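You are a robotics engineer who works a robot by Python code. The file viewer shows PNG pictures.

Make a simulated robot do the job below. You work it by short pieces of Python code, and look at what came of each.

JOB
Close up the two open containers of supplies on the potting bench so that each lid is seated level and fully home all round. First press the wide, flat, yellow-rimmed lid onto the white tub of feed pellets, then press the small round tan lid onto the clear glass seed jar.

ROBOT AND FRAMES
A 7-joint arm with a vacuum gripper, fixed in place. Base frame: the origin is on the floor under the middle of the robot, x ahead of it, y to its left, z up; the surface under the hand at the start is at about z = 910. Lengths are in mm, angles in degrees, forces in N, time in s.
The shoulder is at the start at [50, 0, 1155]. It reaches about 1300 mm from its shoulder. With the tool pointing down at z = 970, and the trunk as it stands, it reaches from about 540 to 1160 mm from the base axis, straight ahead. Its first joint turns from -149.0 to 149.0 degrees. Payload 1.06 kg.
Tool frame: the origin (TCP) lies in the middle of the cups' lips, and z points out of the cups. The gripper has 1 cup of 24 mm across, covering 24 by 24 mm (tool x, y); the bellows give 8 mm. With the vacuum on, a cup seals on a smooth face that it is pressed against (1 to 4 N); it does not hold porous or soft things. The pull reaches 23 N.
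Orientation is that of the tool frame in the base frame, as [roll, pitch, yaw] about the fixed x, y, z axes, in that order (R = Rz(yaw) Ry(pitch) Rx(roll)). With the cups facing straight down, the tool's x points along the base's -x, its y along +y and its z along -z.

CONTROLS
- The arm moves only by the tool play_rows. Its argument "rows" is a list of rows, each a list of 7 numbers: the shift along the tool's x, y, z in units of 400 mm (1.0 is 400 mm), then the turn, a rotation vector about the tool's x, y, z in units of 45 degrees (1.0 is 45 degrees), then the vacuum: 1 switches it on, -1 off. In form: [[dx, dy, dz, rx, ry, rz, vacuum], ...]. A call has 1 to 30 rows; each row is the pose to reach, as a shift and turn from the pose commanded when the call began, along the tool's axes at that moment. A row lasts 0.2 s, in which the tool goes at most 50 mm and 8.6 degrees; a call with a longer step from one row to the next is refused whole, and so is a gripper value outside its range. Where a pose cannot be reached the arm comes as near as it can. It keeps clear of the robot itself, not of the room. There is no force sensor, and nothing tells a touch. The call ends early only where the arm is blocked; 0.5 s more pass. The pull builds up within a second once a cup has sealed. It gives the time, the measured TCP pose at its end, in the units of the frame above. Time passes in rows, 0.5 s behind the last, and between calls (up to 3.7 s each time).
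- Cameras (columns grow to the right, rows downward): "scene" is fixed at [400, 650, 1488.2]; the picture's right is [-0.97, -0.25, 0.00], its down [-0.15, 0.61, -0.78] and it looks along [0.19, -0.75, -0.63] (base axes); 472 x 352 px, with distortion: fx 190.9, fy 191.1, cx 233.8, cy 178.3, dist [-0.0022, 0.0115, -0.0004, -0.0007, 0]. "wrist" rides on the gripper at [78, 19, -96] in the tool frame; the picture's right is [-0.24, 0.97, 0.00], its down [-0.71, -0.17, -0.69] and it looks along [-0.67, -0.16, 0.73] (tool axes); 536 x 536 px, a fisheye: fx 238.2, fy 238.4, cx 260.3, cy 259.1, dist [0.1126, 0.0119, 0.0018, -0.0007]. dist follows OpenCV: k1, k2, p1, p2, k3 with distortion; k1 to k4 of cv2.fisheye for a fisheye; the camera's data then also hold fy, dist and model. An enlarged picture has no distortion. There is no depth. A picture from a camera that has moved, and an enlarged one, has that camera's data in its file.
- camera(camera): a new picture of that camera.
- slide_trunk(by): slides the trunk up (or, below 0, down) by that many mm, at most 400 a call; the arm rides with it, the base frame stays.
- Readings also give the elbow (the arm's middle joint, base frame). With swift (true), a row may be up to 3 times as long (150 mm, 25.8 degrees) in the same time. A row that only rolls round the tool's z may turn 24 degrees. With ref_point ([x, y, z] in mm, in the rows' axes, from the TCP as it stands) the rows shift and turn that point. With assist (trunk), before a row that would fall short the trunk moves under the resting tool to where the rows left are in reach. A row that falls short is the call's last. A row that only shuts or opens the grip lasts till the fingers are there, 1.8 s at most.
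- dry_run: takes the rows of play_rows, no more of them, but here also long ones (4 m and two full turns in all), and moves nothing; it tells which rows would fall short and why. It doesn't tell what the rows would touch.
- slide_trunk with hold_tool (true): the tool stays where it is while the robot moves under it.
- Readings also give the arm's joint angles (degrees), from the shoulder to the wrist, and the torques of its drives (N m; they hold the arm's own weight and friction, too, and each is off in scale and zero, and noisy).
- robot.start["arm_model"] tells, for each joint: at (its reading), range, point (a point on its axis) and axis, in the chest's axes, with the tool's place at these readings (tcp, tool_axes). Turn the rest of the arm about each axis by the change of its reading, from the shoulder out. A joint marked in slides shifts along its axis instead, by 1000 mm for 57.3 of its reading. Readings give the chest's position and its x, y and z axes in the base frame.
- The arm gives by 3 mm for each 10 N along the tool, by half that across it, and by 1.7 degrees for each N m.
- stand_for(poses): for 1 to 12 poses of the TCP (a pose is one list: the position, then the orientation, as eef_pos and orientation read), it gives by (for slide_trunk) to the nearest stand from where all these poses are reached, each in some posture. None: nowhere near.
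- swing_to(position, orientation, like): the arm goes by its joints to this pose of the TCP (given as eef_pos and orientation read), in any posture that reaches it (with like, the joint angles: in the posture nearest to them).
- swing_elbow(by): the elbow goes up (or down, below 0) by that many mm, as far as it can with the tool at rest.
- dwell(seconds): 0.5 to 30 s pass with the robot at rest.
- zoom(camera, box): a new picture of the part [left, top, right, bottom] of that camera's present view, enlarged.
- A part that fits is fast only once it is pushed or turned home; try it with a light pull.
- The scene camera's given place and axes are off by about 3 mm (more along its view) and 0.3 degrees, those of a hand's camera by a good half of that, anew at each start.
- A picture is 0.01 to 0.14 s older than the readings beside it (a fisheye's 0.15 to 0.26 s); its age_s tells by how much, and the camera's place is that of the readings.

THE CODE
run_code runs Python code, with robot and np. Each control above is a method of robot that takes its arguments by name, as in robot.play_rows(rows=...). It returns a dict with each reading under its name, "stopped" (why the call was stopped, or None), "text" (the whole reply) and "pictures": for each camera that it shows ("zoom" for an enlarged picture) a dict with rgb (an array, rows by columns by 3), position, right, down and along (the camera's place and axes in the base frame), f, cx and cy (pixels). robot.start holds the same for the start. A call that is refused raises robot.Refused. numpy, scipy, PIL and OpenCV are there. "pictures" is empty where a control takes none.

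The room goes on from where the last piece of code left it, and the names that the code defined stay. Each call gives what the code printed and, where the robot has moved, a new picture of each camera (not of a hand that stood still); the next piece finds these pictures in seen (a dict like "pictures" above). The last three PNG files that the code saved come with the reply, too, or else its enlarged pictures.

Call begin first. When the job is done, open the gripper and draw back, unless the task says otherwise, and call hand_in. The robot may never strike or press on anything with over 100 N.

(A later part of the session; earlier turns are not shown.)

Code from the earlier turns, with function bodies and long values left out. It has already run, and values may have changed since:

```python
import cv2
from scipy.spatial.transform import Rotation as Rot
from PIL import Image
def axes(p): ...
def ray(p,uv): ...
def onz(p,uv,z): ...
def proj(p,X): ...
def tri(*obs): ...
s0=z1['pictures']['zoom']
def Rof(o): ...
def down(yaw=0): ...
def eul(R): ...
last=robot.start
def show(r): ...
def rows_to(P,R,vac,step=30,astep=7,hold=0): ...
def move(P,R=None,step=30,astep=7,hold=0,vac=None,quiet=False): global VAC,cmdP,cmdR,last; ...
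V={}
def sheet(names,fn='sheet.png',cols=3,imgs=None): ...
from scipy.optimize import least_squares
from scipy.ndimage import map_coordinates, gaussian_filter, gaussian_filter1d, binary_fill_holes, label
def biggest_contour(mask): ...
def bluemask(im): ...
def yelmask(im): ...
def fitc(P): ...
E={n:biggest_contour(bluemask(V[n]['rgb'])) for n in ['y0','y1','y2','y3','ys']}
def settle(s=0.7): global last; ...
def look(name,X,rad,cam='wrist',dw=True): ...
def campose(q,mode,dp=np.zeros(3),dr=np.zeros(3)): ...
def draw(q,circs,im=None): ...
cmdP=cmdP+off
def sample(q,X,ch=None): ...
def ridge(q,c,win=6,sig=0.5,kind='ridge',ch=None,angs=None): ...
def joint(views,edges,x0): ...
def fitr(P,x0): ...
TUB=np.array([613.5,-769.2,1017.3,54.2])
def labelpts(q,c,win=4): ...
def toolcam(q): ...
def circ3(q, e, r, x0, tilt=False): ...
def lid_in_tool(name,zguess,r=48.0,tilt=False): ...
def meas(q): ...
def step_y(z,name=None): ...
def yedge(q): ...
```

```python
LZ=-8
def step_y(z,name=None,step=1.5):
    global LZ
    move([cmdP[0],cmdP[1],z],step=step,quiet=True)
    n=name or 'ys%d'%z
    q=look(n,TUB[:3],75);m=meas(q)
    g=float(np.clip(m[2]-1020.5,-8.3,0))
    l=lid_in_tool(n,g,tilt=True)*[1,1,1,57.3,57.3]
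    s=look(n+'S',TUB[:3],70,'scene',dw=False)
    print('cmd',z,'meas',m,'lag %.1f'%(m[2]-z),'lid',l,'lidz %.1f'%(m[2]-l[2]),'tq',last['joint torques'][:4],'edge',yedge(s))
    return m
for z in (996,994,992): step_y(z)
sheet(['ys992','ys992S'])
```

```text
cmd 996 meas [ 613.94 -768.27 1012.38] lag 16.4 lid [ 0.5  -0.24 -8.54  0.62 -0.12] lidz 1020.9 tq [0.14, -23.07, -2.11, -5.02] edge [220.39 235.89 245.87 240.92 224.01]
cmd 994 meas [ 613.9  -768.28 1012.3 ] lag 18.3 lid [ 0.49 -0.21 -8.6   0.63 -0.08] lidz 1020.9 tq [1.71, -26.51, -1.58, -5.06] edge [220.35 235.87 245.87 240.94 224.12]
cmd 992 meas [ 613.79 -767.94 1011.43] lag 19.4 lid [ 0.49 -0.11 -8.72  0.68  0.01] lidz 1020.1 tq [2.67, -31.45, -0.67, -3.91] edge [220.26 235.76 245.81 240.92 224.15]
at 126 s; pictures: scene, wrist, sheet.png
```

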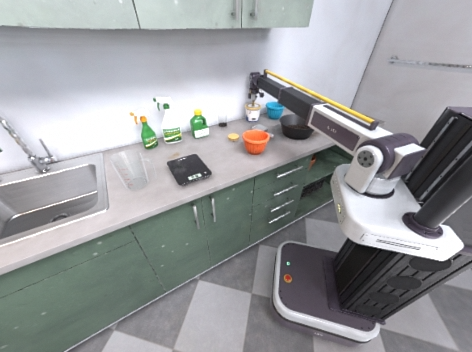

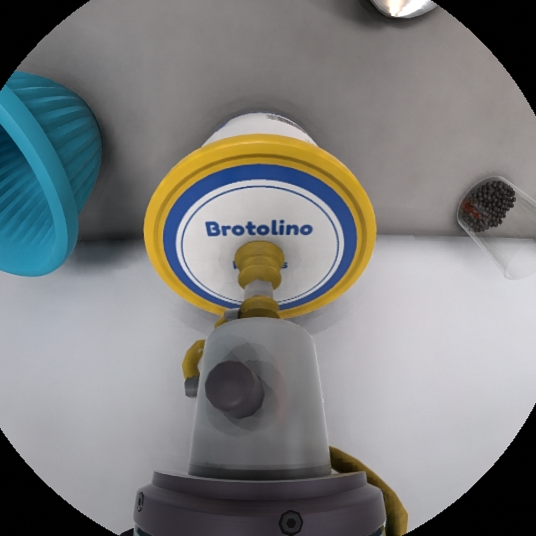

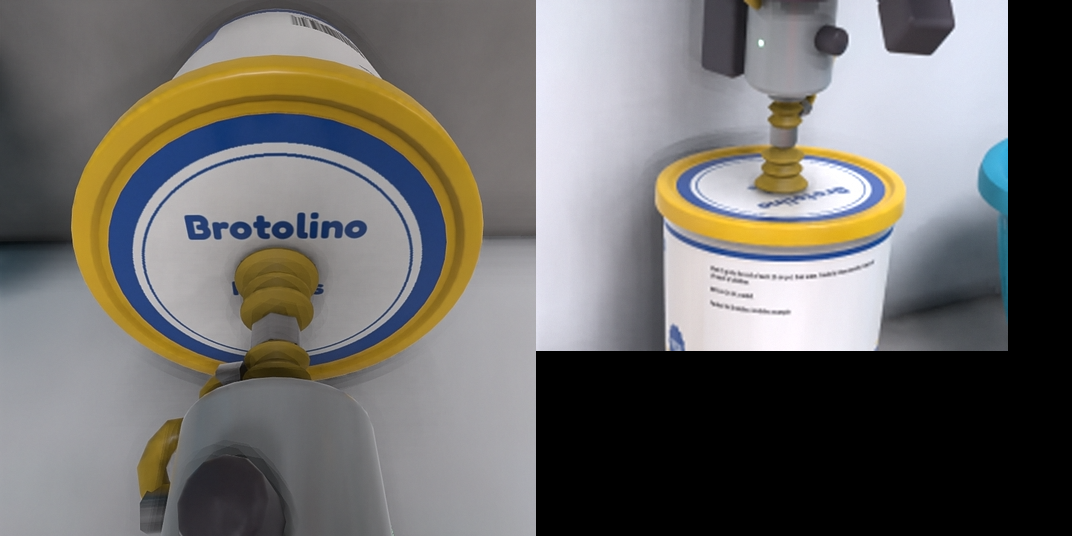

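```python
def bedge(q):
    im=q['rgb'].astype(float);b=im[...,2]-im[...,0];out=[]
    for c in (150,200,240,290,335):
        col=np.clip(b[:,c-5:c+6].mean(1)[222:290]-30,0,None)
        out.append((col*np.arange(222,290)).sum()/col.sum())
    return np.array(out)
print(bedge(V['yc1s']),bedge(V['ys992S']))
for z in (1008,1019,1022,1024,1026):
    step_y(z,'yu%d'%z,step=3);print('    stripe',bedge(V['yu%dS'%z]))
sheet(['yu1019S','yu1026S'])
```

```text
[239.37 253.45 257.21 254.81 243.37] [239.98 254.11 257.95 255.78 244.45]
cmd 1008 meas [ 614.33 -768.35 1011.96] lag 4.0 lid [ 0.48 -0.14 -7.88  0.46  0.  ] lidz 1019.8 tq [-0.61, -3.43, 1.64, -1.6] edge [220.42 235.74 245.62 240.55 223.52]
    stripe [240.09 254.13 257.91 255.63 244.12]
cmd 1019 meas [ 614.2  -768.84 1018.64] lag -0.4 lid [ 0.48 -0.14 -6.57  0.36 -0.37] lidz 1025.2 tq [1.62, 7.35, 3.06, -0.16] edge [209.9  225.67 235.6  230.43 213.8 ]
    stripe [229.93 244.25 247.88 245.51 234.17]
cmd 1022 meas [ 613.97 -769.72 1020.94] lag -1.1 lid [ 0.48 -0.11 -5.57  0.34 -0.36] lidz 1026.5 tq [1.56, 7.33, 2.86, -0.43] edge [206.29 222.01 231.83 226.81 210.19]
    stripe [226.36 240.66 244.33 241.9  230.58]
cmd 1024 meas [ 613.4  -768.53 1023.98] lag -0.0 lid [ 0.48 -0.11 -4.67  0.36 -0.36] lidz 1028.6 tq [1.59, 7.55, 3.39, -0.49] edge [202.59 218.29 228.18 223.2  206.81]
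    stripe [223.25 236.93 240.73 238.36 227.06]
cmd 1026 meas [ 613.79 -768.08 1025.25] lag -0.8 lid [ 0.5  -0.1  -3.91  0.39 -0.33] lidz 1029.2 tq [1.65, 7.54, 3.29, -0.13] edge [201.49 217.26 227.28 222.3  206.  ]
    stripe [222.76 235.99 239.66 237.31 226.26]
at 134 s; pictures: scene, wrist, sheet.png
```

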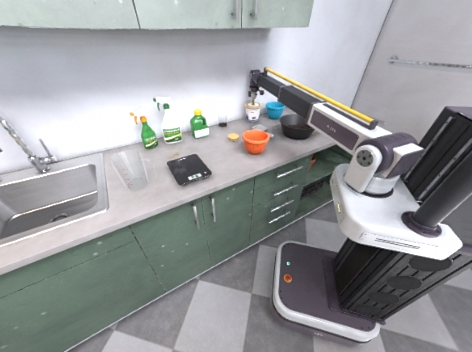

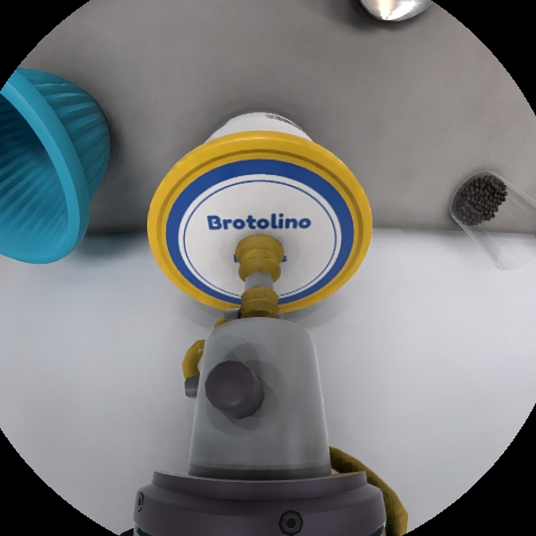

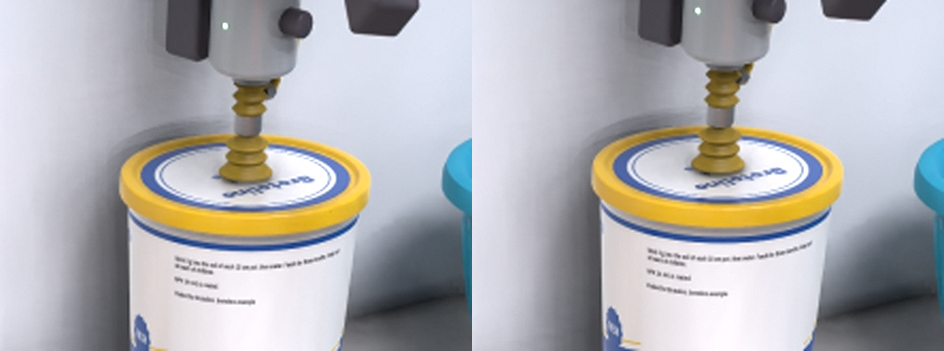

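```python
for z in (1018,1010,1002):
    step_y(z,'yd%d'%z,step=2);print('    stripe',bedge(V['yd%dS'%z]))
move([cmdP[0],cmdP[1],1010],step=3,quiet=True)
move([cmdP[0],cmdP[1],1010.2],vac=-1,quiet=True);settle(1.5)
move([cmdP[0],cmdP[1],1024],step=2,quiet=True);settle(0.8)
q=look('yr0',TUB[:3],70,'scene');print(yedge(q),bedge(q))
move([cmdP[0],cmdP[1],1040],step=4,quiet=True)
q=look('yr1',TUB[:3],70,'scene');print(yedge(q),bedge(q));show(last)
sheet(['yr0','yr1'])
```

```text
cmd 1018 meas [ 614.6  -769.58 1018.94] lag 0.9 lid [ 0.51 -0.11 -2.86  0.36 -0.37] lidz 1021.8 tq [1.69, 7.58, 3.09, -0.1] edge [217.16 232.55 242.21 236.8  219.44]
    stripe [236.95 251.02 254.5  251.92 240.15]
cmd 1010 meas [ 613.89 -770.4  1015.97] lag 6.0 lid [ 0.5  -0.11 -3.9   0.54 -0.  ] lidz 1019.9 tq [0.23, -4.47, 3.5, 0.43] edge [219.37 234.62 244.42 239.41 222.35]
    stripe [238.99 253.06 256.69 254.3  242.9 ]
cmd 1002 meas [ 613.84 -769.49 1012.98] lag 11.0 lid [ 0.5  -0.12 -7.96  0.53 -0.04] lidz 1020.9 tq [-1.3, -12.35, -1.43, -4.72] edge [220.01 235.3  244.96 240.02 222.85]
    stripe [239.59 253.67 257.38 254.97 243.41]
[220.83 235.57 244.89 239.77 222.05] [240.33 253.88 257.5  254.92 243.  ]
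[220.83 235.58 244.92 239.79 222.07] [240.28 253.89 257.52 254.91 242.97]
t 147.0 pos [614.2, -770.4, 1039.2] ori [179.8, 0.3, 148.0] err [-0.07 -0.44 -0.8 ] stop None
   q [53.8, 94.7, 13.7, 13.7, 0.2, -94.4, -21.7] tq [1.36, 28.56, 4.89, 1.58, -0.11, -0.18, 0.08] chest [0.1, 0.8, 1154.8]
at 147 s; pictures: scene, wrist, sheet.png
```

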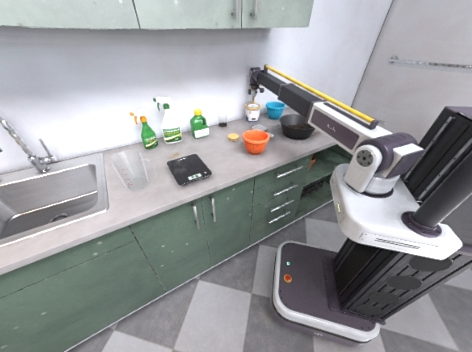

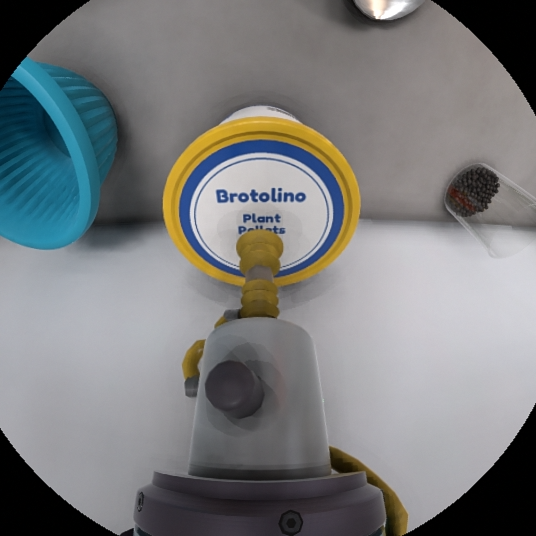

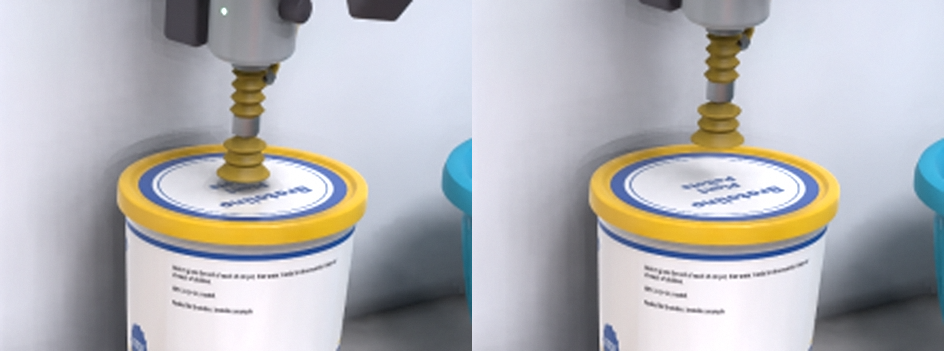

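```python
def lid_world(n,c0,r=48.0):
    q=V[n];c=np.array([*c0,r],float)
    for win in (5,2):
        e=labelpts(q,c,win);c[:3]=circ3(q,e,r,c[:3])
    return circ3(q,e,r,c[:3],True)*[1,1,1,57.3,57.3]
LC=[614,-769.5,1020.5]
for i,(P,yaw) in enumerate([([600,-755,1060],-32),([605,-760,1060],-112),([605,-760,1060],-32),([605,-760,1060],48),([570,-725,1090],-32)]):
    move(P,down(yaw),astep=8,quiet=True);n='yl%d'%i;look(n,LC,75);print(n,lid_world(n,LC),last['orientation'])
print('on the bench, for comparison:',lid_world('yp0',[357.5,-392,919.4]),lid_world('ya1',[357.5,-392,919.4]),lid_world('ya6',[357.5,-392,919.4]))
move([520,-675,1050],down(-32),quiet=True);look('yl5',[614,-769.5,990],85)
sheet(['yl0','yl1','yl3','yl4','yl5'])
```

```text
yl0 [ 613.57 -767.64 1020.17    0.1    -0.1 ] [179.8, 0.3, 148.0]
yl1 [ 614.09 -768.79 1020.82   -0.06   -0.19] [179.5, 0.0, 68.0]
yl2 [ 613.87 -768.19 1020.9     0.07   -0.08] [179.9, 0.1, 148.2]
yl3 [ 614.84 -768.74 1020.45    0.2     0.07] [-180.0, 0.2, -132.0]
yl4 [ 614.7  -768.59 1021.81    0.11   -0.17] [179.9, -0.1, 147.9]
on the bench, for comparison: [ 358.16 -391.28  920.49    0.11   -0.14] [ 357.87 -389.69  921.1    -0.07   -0.12] [ 357.91 -391.18  920.49    0.12    0.1 ]
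at 163 s; pictures: scene, wrist, sheet.png
```

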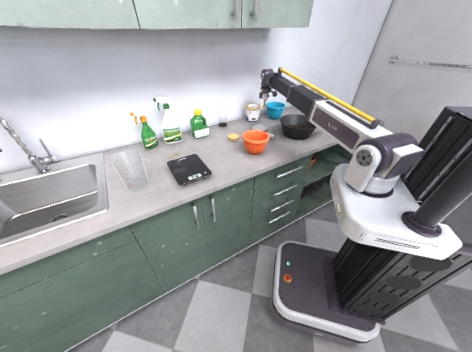

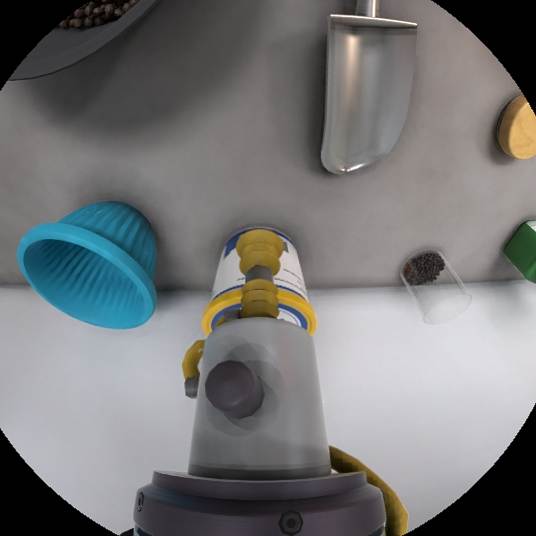

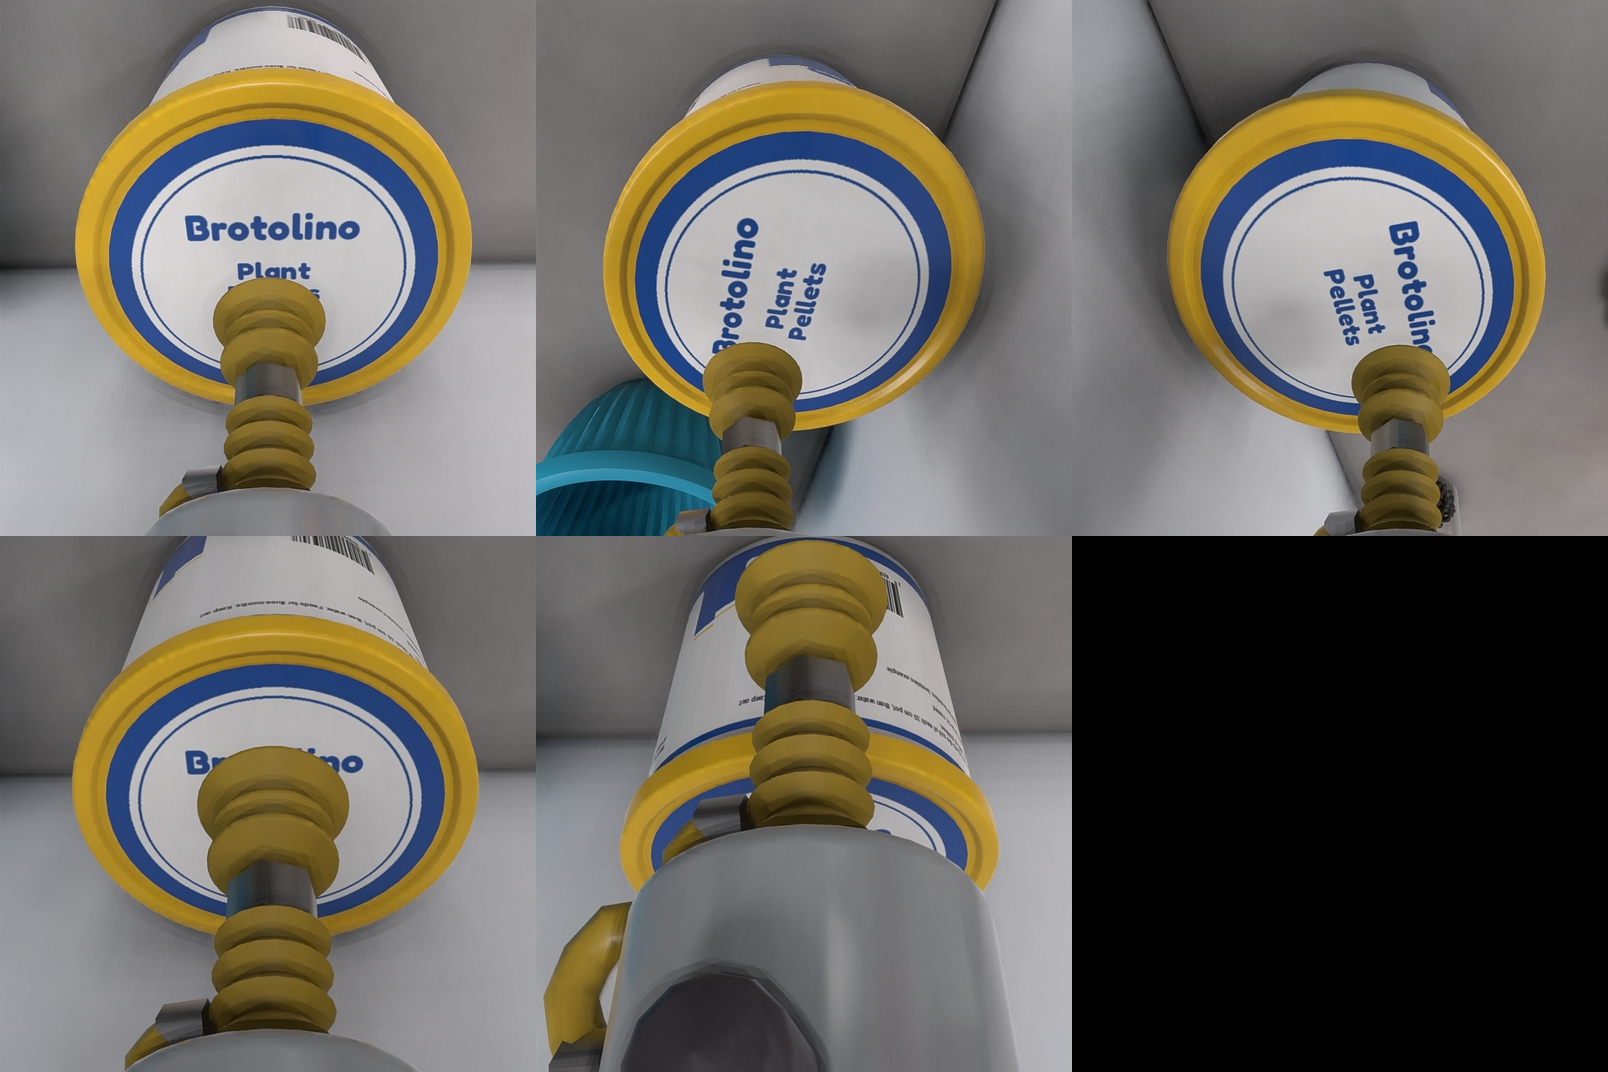

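```python
C=np.array([614.2,-768.6])
move([520,-675,1060],quiet=True)
for k,ang in enumerate((135,215,55)):
    p=C+37*np.array([np.cos(np.radians(ang)),np.sin(np.radians(ang))])
    move([*p,1045],step=20,quiet=True);move([*p,1024],step=7,quiet=True);settle(0.5)
    move([*p,998],step=2,quiet=True)
    q=look('ye%d'%k,TUB[:3],70,'scene');print(ang,yedge(q)-bedge(q),yedge(q));show(last)
    move([*p,1022],step=3,quiet=True);move([*p,1045],step=8,quiet=True)
q=look('ye3',TUB[:3],70,'scene');print(yedge(q)-bedge(q),yedge(q));print('before',yedge(V['yr1'])-bedge(V['yr1']))
move([600,-755,1060],quiet=True);look('yl6',LC,75);print(lid_world('yl6',LC))
sheet(['ye0','ye1','ye2','ye3'],cols=2)
```

```text
135 [-20.39 -18.86 -11.89 -14.55 -20.19] [218.32 235.2  246.42 242.03 225.1 ]
t 170.4 pos [586.8, -740.4, 1010.9] ori [180.0, 0.2, 147.9] err [-1.24  2.04 12.9 ] stop None
   q [54.1, 93.0, 12.5, 12.5, 0.1, -92.8, -22.0] tq [0.98, 2.58, 2.01, -1.09, -0.05, -0.32, 0.07] chest [-1.3, 1.9, 1155.4]
215 [-19.58 -18.49 -12.38 -14.97 -21.57] [219.96 234.74 244.41 239.3  220.98]
t 179.5 pos [583.9, -788.5, 1012.4] ori [-180.0, 0.2, 147.9] err [ 0.01  1.32 14.4 ] stop None
   q [56.0, 92.8, 13.6, 13.6, 0.1, -92.8, -23.9] tq [1.59, 0.56, -0.32, -3.55, -0.14, -0.8, 0.07] chest [-1.5, 1.4, 1154.3]
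55 [-18.91 -17.96 -12.15 -14.98 -21.03] [222.09 236.34 245.66 239.87 221.36]
t 188.9 pos [635.4, -737.0, 1011.9] ori [-180.0, 0.2, 148.1] err [-0.02  1.29 13.9 ] stop None
   q [51.6, 92.9, 13.3, 13.3, 0.1, -92.8, -19.5] tq [2.29, 0.65, -0.9, -3.81, -0.26, -0.82, 0.1] chest [-1.5, 1.2, 1155.3]
[-19.54 -18.38 -12.39 -14.99 -20.59] [220.9  235.74 245.49 240.35 222.94]
before [-19.46 -18.31 -12.59 -15.12 -20.9 ]
[ 612.32 -767.24 1021.83    0.17   -0.04]
at 194 s; pictures: scene, wrist, sheet.png
```

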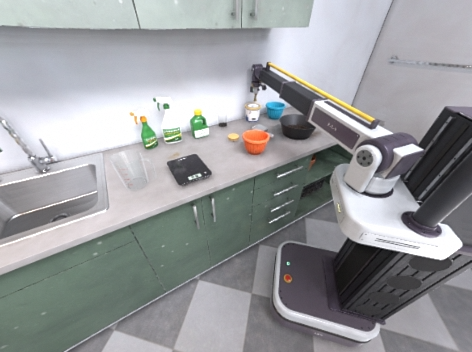

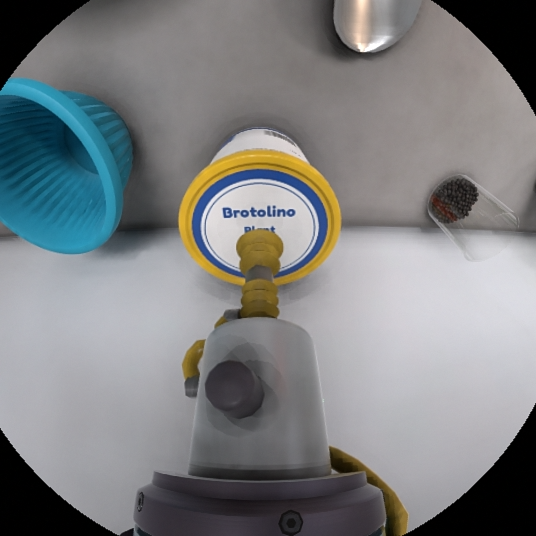

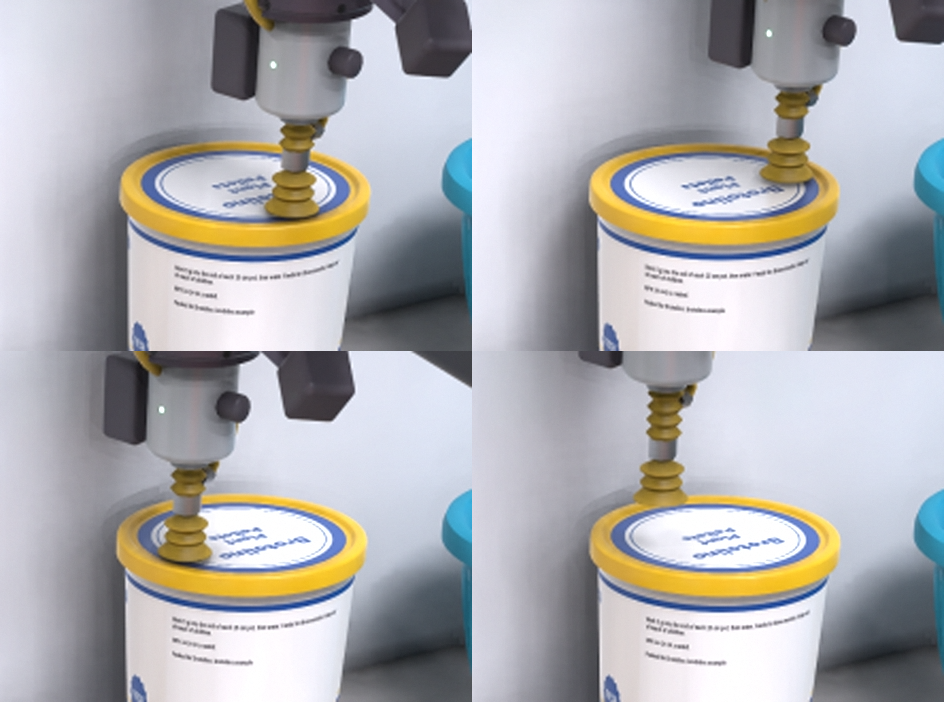

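```python
w=V['yl6']['full']
print(tri((w,(452,200)),(s0,(71,154))),tri((w,(489,230)),(s0,(69,115))))
move([600,-755,1100],quiet=True)
move([775,-585,1100],step=25,quiet=True)
JR=np.array([790,-600,1000.])
look('j0',JR-[0,0,20],70);show(last)
look('js',JR-[0,0,40],60,'scene')
sheet(['j0','js'])
```

```text
(array([ 800.83, -609.89,  917.88]), [0.10359293750516503, 0.10359293750503604]) (array([ 799.3 , -606.87,  989.87]), [3.0309490460155724, 3.0309490460156177])
t 198.3 pos [773.4, -586.0, 1099.3] ori [180.0, 0.0, 147.9] err [-1.6 -1.  -0.7] stop None
   q [39.0, 98.4, 13.2, 13.2, 0.1, -98.4, -7.0] tq [1.57, 28.03, 7.21, 2.84, -0.1, -0.18, 0.07] chest [0.4, 0.9, 1154.3]
at 199 s; pictures: scene, wrist, sheet.png
```

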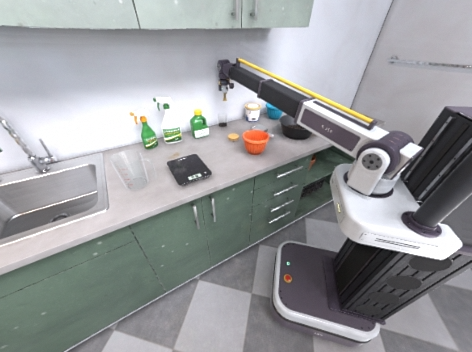

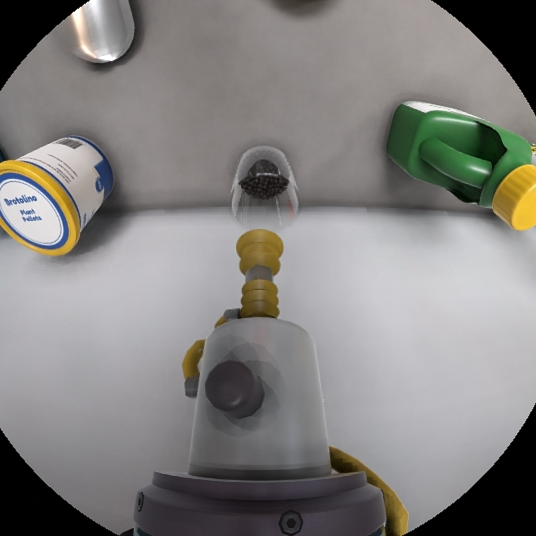

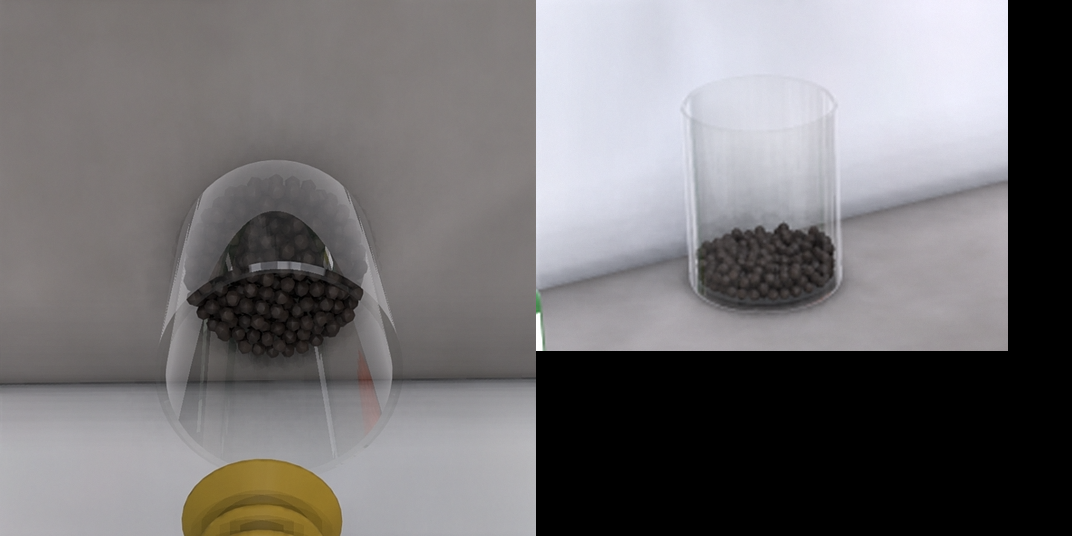

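```python
for n,pts in (('j0',[(10,384),(130,382),(420,379),(525,378)]),('tb0',[(10,368),(80,367),(460,366),(525,365)])):
    for z in (910,):
        P=onz(V[n],pts,z);print(n,P[:,:2],P[:,0]-P[:,1])
JR=np.array([800,-607,993.])
jn=[]
for i,(P,yaw) in enumerate([([792,-599,1075],-32),([785,-592,1050],-32),([792,-599,1060],13),([792,-599,1060],48),([805,-585,1040],48),([792,-599,1075],-32),([785,-605,1075],-102),([770,-622,1050],-102)]):
    move(P,down(yaw),astep=8,step=15,quiet=True);n='jb%d'%i;look(n,JR,48);jn.append(n)
move([780,-590,1085],down(-32),astep=8)
sheet(jn,cols=4)
```

```text
j0 [[ 763.47 -721.85]
 [ 797.74 -687.14]
 [ 880.76 -604.24]
 [ 910.77 -574.33]] [1485.31 1484.87 1485.   1485.1 ]
tb0 [[ 573.81 -908.61]
 [ 597.63 -884.53]
 [ 728.03 -755.94]
 [ 749.95 -733.73]] [1482.42 1482.16 1483.97 1483.68]
t 218.8 pos [779.5, -590.2, 1083.6] ori [180.0, 0.0, 148.2] err [-0.5 -0.2 -1.4] stop None
   q [39.0, 97.5, 13.4, 13.4, 0.0, -97.4, -7.2] tq [1.92, 28.22, 6.4, 2.54, -0.09, -0.14, 0.12] chest [0.4, 0.8, 1154.3]
at 219 s; pictures: scene, wrist
```

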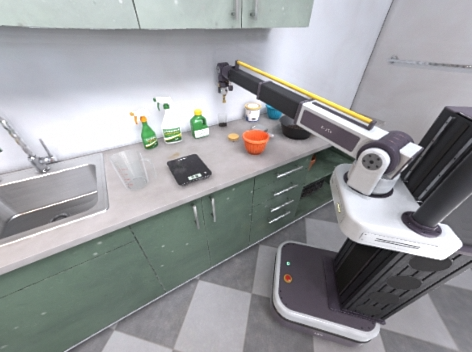

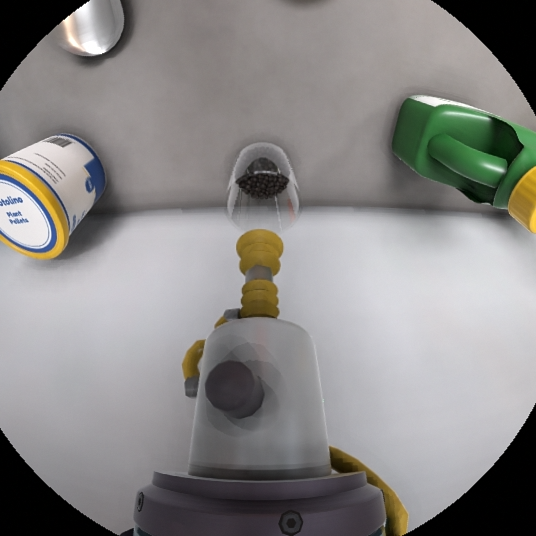

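```python
def enh(im):
    g=im.astype(float);b=gaussian_filter(g,(12,12,0));return np.clip(128+0.4*(b-128)+3.5*(gaussian_filter(g,(0.7,0.7,0))-b),0,255).astype(np.uint8)
sheet(0,'s1.png',cols=2,imgs=[draw(V[n],[(*JR,33)],enh(V[n]['rgb'])) for n in jn[:4]])
sheet(0,'s2.png',cols=2,imgs=[draw(V[n],[(*JR,33)],enh(V[n]['rgb'])) for n in jn[4:]])
```

```text
at 219 s; pictures: s1.png, s2.png
```

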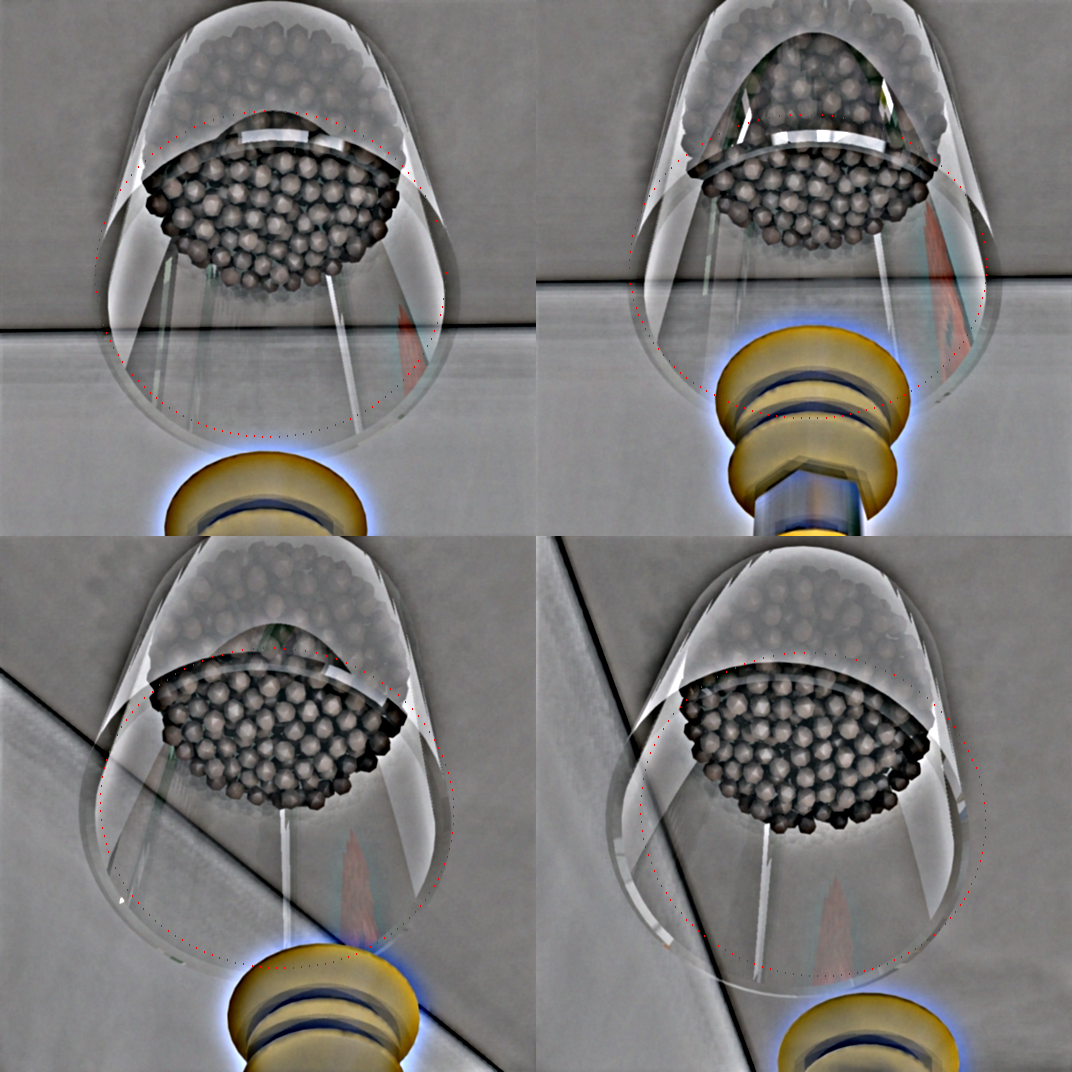

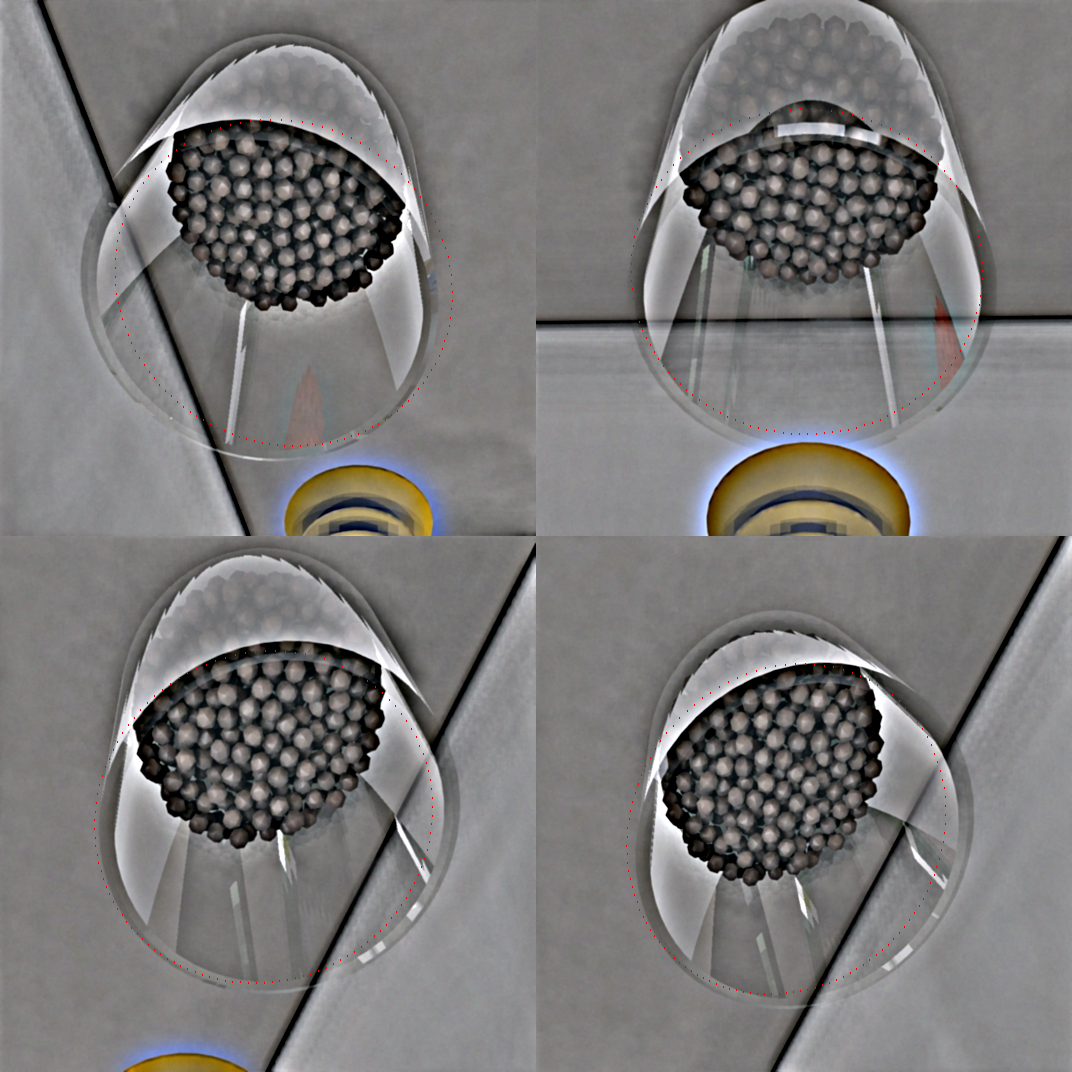

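```python
pk={'jb0':[(95,295),(109,230),(145,177),(405,180),(444,230),(459,290),(445,365),(415,400),(150,418),(110,370),(275,128)],
'jb1':[(630-536,290),(640-536,228),(686-536,167),(815-536,130),(940-536,166),(987-536,226),(1001-536,290),(985-536,355),(950-536,396),(660-536,375)],
'jb2':[(80,805-536),(95,742-536),(150,685-536),(408,705-536),(443,770-536),(450,830-536),(180,963-536),(115,910-536)],
'jb3':[(606-536,820-536),(632-536,738-536),(680-536,689-536),(780-536,661-536),(930-536,733-536),(968-536,820-536),(900-536,968-536),(790-536,998-536),(668-536,949-536),(620-536,880-536)],
'jb4':[(81,280),(112,185),(173,133),(260,119),(405,203),(440,300),(358,441),(270,460),(150,416),(98,350)],
'jb6':[(100,830-536),(134,724-536),(290,641-536),(383,665-536),(445,740-536),(460,820-536),(425,913-536),(365,965-536),(225,989-536),(130,925-536)],
'jb7':[(637-536,850-536),(661-536,767-536),(820-536,663-536),(868-536,668-536),(955-536,755-536),(973-536,820-536),(940-536,920-536),(885-536,975-536),(790-536,1006-536),(665-536,940-536)]}
ks=list(pk)
for mode in ('cmd','meas','given'):
    vs=[campose(V[n],mode) for n in ks]
    x=joint(vs,[np.array(pk[n],float) for n in ks],[803,-610,993,33]);print(mode,x)
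    print(np.array([fitr(onz(q,pk[n],x[2]),x[[0,1,3]])-x[[0,1,3]] for q,n in zip(vs,ks)]).T)
def best(q):
    a,b=campose(q,'meas'),campose(q,'given');o=dict(a);o['position']=(a['position']+b['position'])/2
    A=Rot.from_matrix([axes(a),axes(b)]).mean().as_matrix();o['right'],o['down'],o['along']=A.T;return o
vs=[best(V[n]) for n in ks]
JAR=joint(vs,[np.array(pk[n],float) for n in ks],[803,-610,993,33]);print(JAR)
print(np.array([fitr(onz(q,pk[n],JAR[2]),JAR[[0,1,3]])-JAR[[0,1,3]] for q,n in zip(vs,ks)]).T)
sheet(0,'s1.png',cols=3,imgs=[draw(best(V[n]),[JAR,(*JAR[:3],JAR[3]-2.6,(0,255,0)),(*JAR[:2],910,JAR[3],(0,0,255))],enh(V[n]['rgb'])) for n in ['jb0','jb2','jb3','jb4','jb6','jb7']])
Image.fromarray(draw(V['js'],[JAR,(*JAR[:2],910,JAR[3],(0,0,255))])).resize((944,704)).save('b.png')
```

```text
cmd [ 803.32 -609.56  994.62   34.81]
[[ 0.52 -0.95  0.74 -0.15  0.62 -0.56  0.96]
 [ 0.71  0.04 -0.49 -0.45  0.35  0.42 -0.52]
 [ 0.04  0.09  0.01 -0.24  0.29  0.02 -0.34]]
meas [ 802.81 -609.47  996.07   34.59]
[[-1.45  0.3  -0.18 -0.05  1.08  0.63 -1.47]
 [ 0.53 -0.52  0.25 -0.13  0.14  0.    0.2 ]
 [-0.33  0.21  0.09  0.03  0.24  0.01 -0.36]]
given [ 803.52 -609.16  994.69   34.81]
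[[ 0.03  0.18 -1.88  1.54  0.22 -0.74 -0.45]
 [-0.03  0.33  0.2  -0.06 -0.66  0.75 -0.58]
 [-0.15  0.16 -0.07  0.03  0.08  0.09 -0.37]]
[ 803.09 -609.22  995.47   34.69]
[[-0.66  0.28 -1.    0.78  0.68  0.03 -0.88]
 [ 0.19 -0.14  0.14 -0.21 -0.37  0.32 -0.25]
 [-0.25  0.17 -0.    0.02  0.15  0.04 -0.38]]
at 219 s; pictures: s1.png, b.png
```

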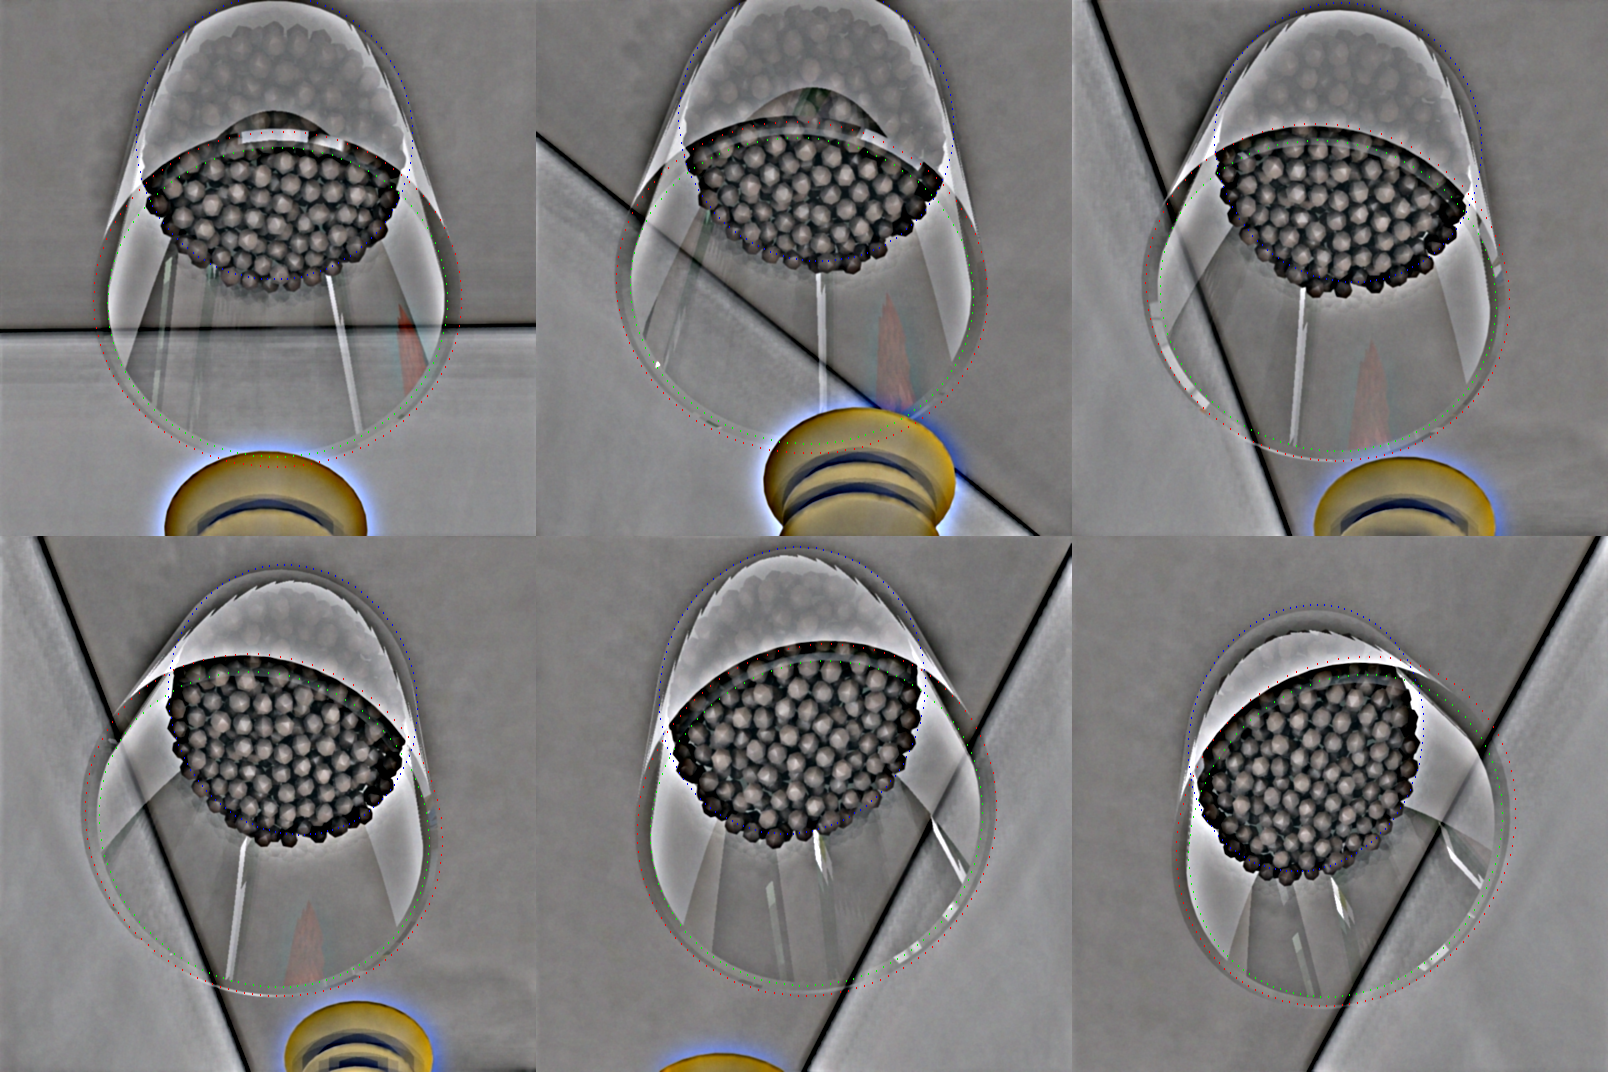

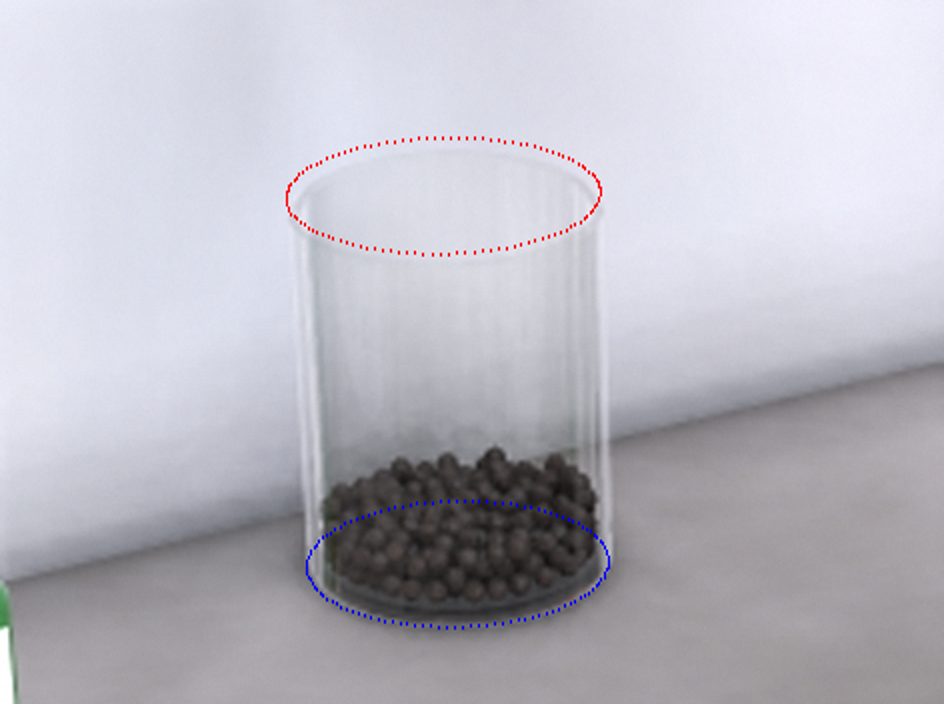

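```python
TL=np.array([674,-428,930.])
move([674,-428,1085],down(-32),step=25,quiet=True)
ln=[]
for i,(P,yaw) in enumerate([([674,-428,1010],-32),([674,-428,1000],23),([674,-428,1010],68),([674,-428,1010],-32),([674,-428,1010],-112),([674,-428,1010],23)]):
    move(P,down(yaw),astep=8,step=20,quiet=True);n='tl%d'%i;look(n,TL,48);ln.append(n)
look('tls',TL,45,'scene')
sheet(ln[:5]+['tls'])
```

```text
at 240 s; pictures: scene, wrist, sheet.png
```

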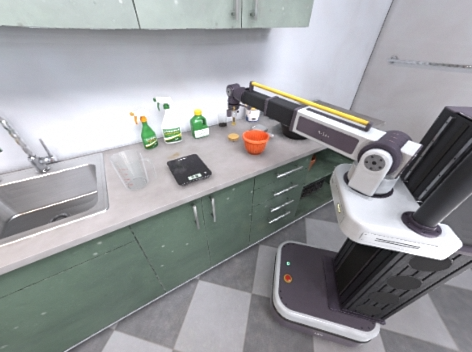

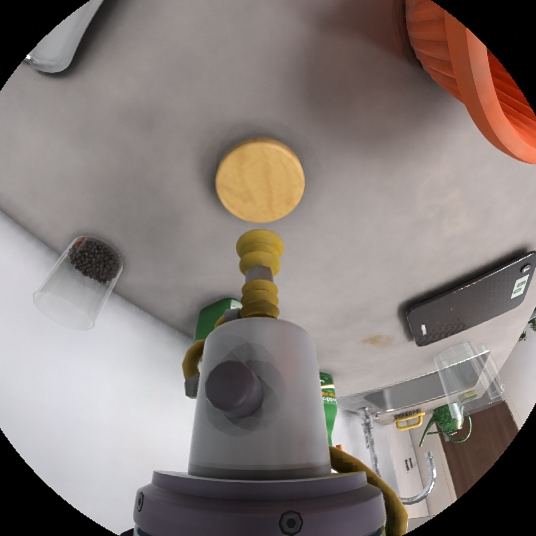

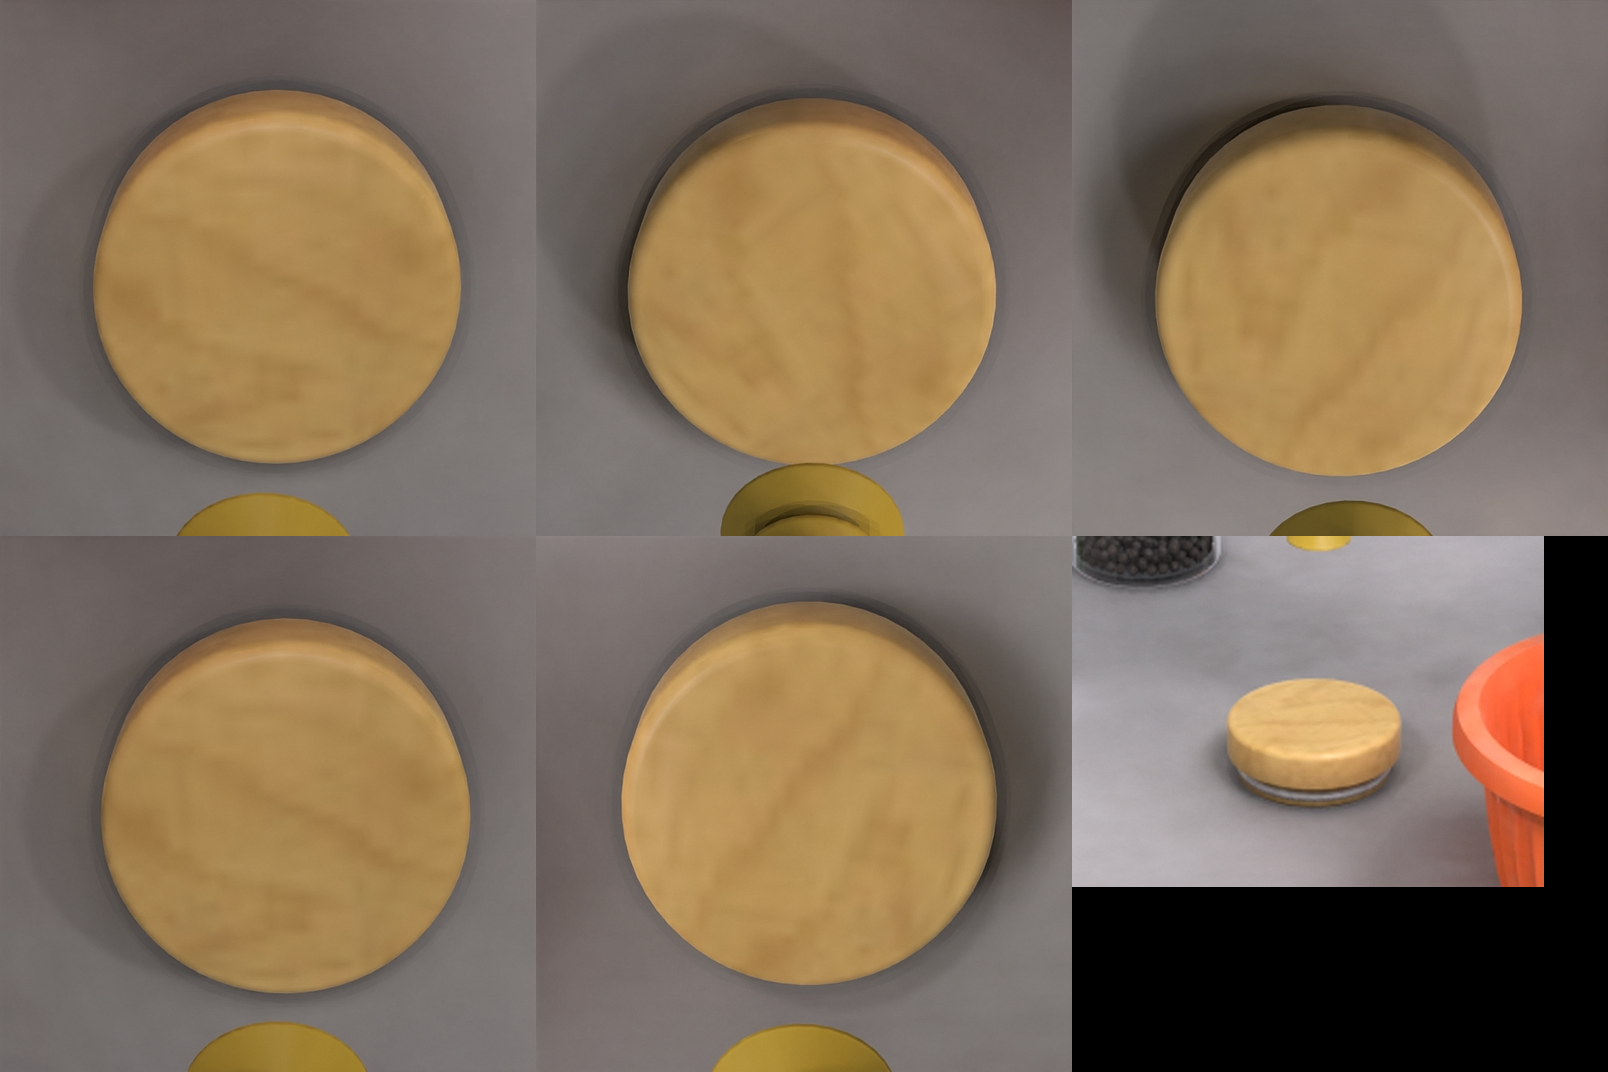

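```python
def tanedge(q):
    im=q['rgb'].astype(float)
    m=(im[...,0]-im[...,2]>40)&((im[...,0]-im[...,1])>0.0)&(im[...,2]/np.maximum(im[...,0],1)>0.33)
    m=cv2.morphologyEx(m.astype(np.uint8),cv2.MORPH_OPEN,np.ones((7,7),np.uint8))
    return biggest_contour(m)[::6]
def cylres(q,e,cx,cy,r,za,zb):
    a=onz(q,e,za)[:,:2]-[cx,cy];b=onz(q,e,zb)[:,:2]-[cx,cy];d=b-a
    t=np.clip(-(a*d).sum(1)/(d*d).sum(1),0,1)
    return np.linalg.norm(a+d*t[:,None],axis=1)-r
for n in ln+['tls']: E[n]=tanedge(V[n])
vs=[best(V[n]) for n in ln]
s=least_squares(lambda x:np.concatenate([cylres(q,E[n],*x) for q,n in zip(vs,ln)]),[674,-428,35,932,920],loss='cauchy',f_scale=0.5);TLx=s.x;print(s.x,np.median(np.abs(s.fun)))
for q,n in zip(vs,ln):
    s=least_squares(lambda x:cylres(q,E[n],x[0],x[1],x[2],TLx[3],x[3]),TLx[[0,1,2,4]],loss='cauchy',f_scale=0.2);print(n,s.x,np.median(np.abs(s.fun)))
Image.fromarray(draw(V['tls'],[(*TLx[:2],TLx[3],TLx[2]),(*TLx[:2],TLx[4],TLx[2],(0,255,0)),(*TLx[:2],910,31,(0,0,255))])).resize((1416,1056)).save('b.png')
```

```text
[ 675.8  -426.78   34.55  934.4   922.51] 0.252466835749388
tl0 [ 675.62 -427.21   34.5   922.03] 0.04543356742296112
tl1 [ 675.34 -427.26   34.44  921.95] 0.0668011405447686
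tl2 [ 675.77 -426.71   34.63  927.72] 0.078634061567179
tl3 [ 676.   -426.62   34.54  921.97] 0.04858788241470435
tl4 [ 675.7  -426.46   34.61  922.14] 0.042007422875943945
tl5 [ 676.02 -427.17   34.53  922.16] 0.06797356693905598
at 240 s; pictures: b.png
```

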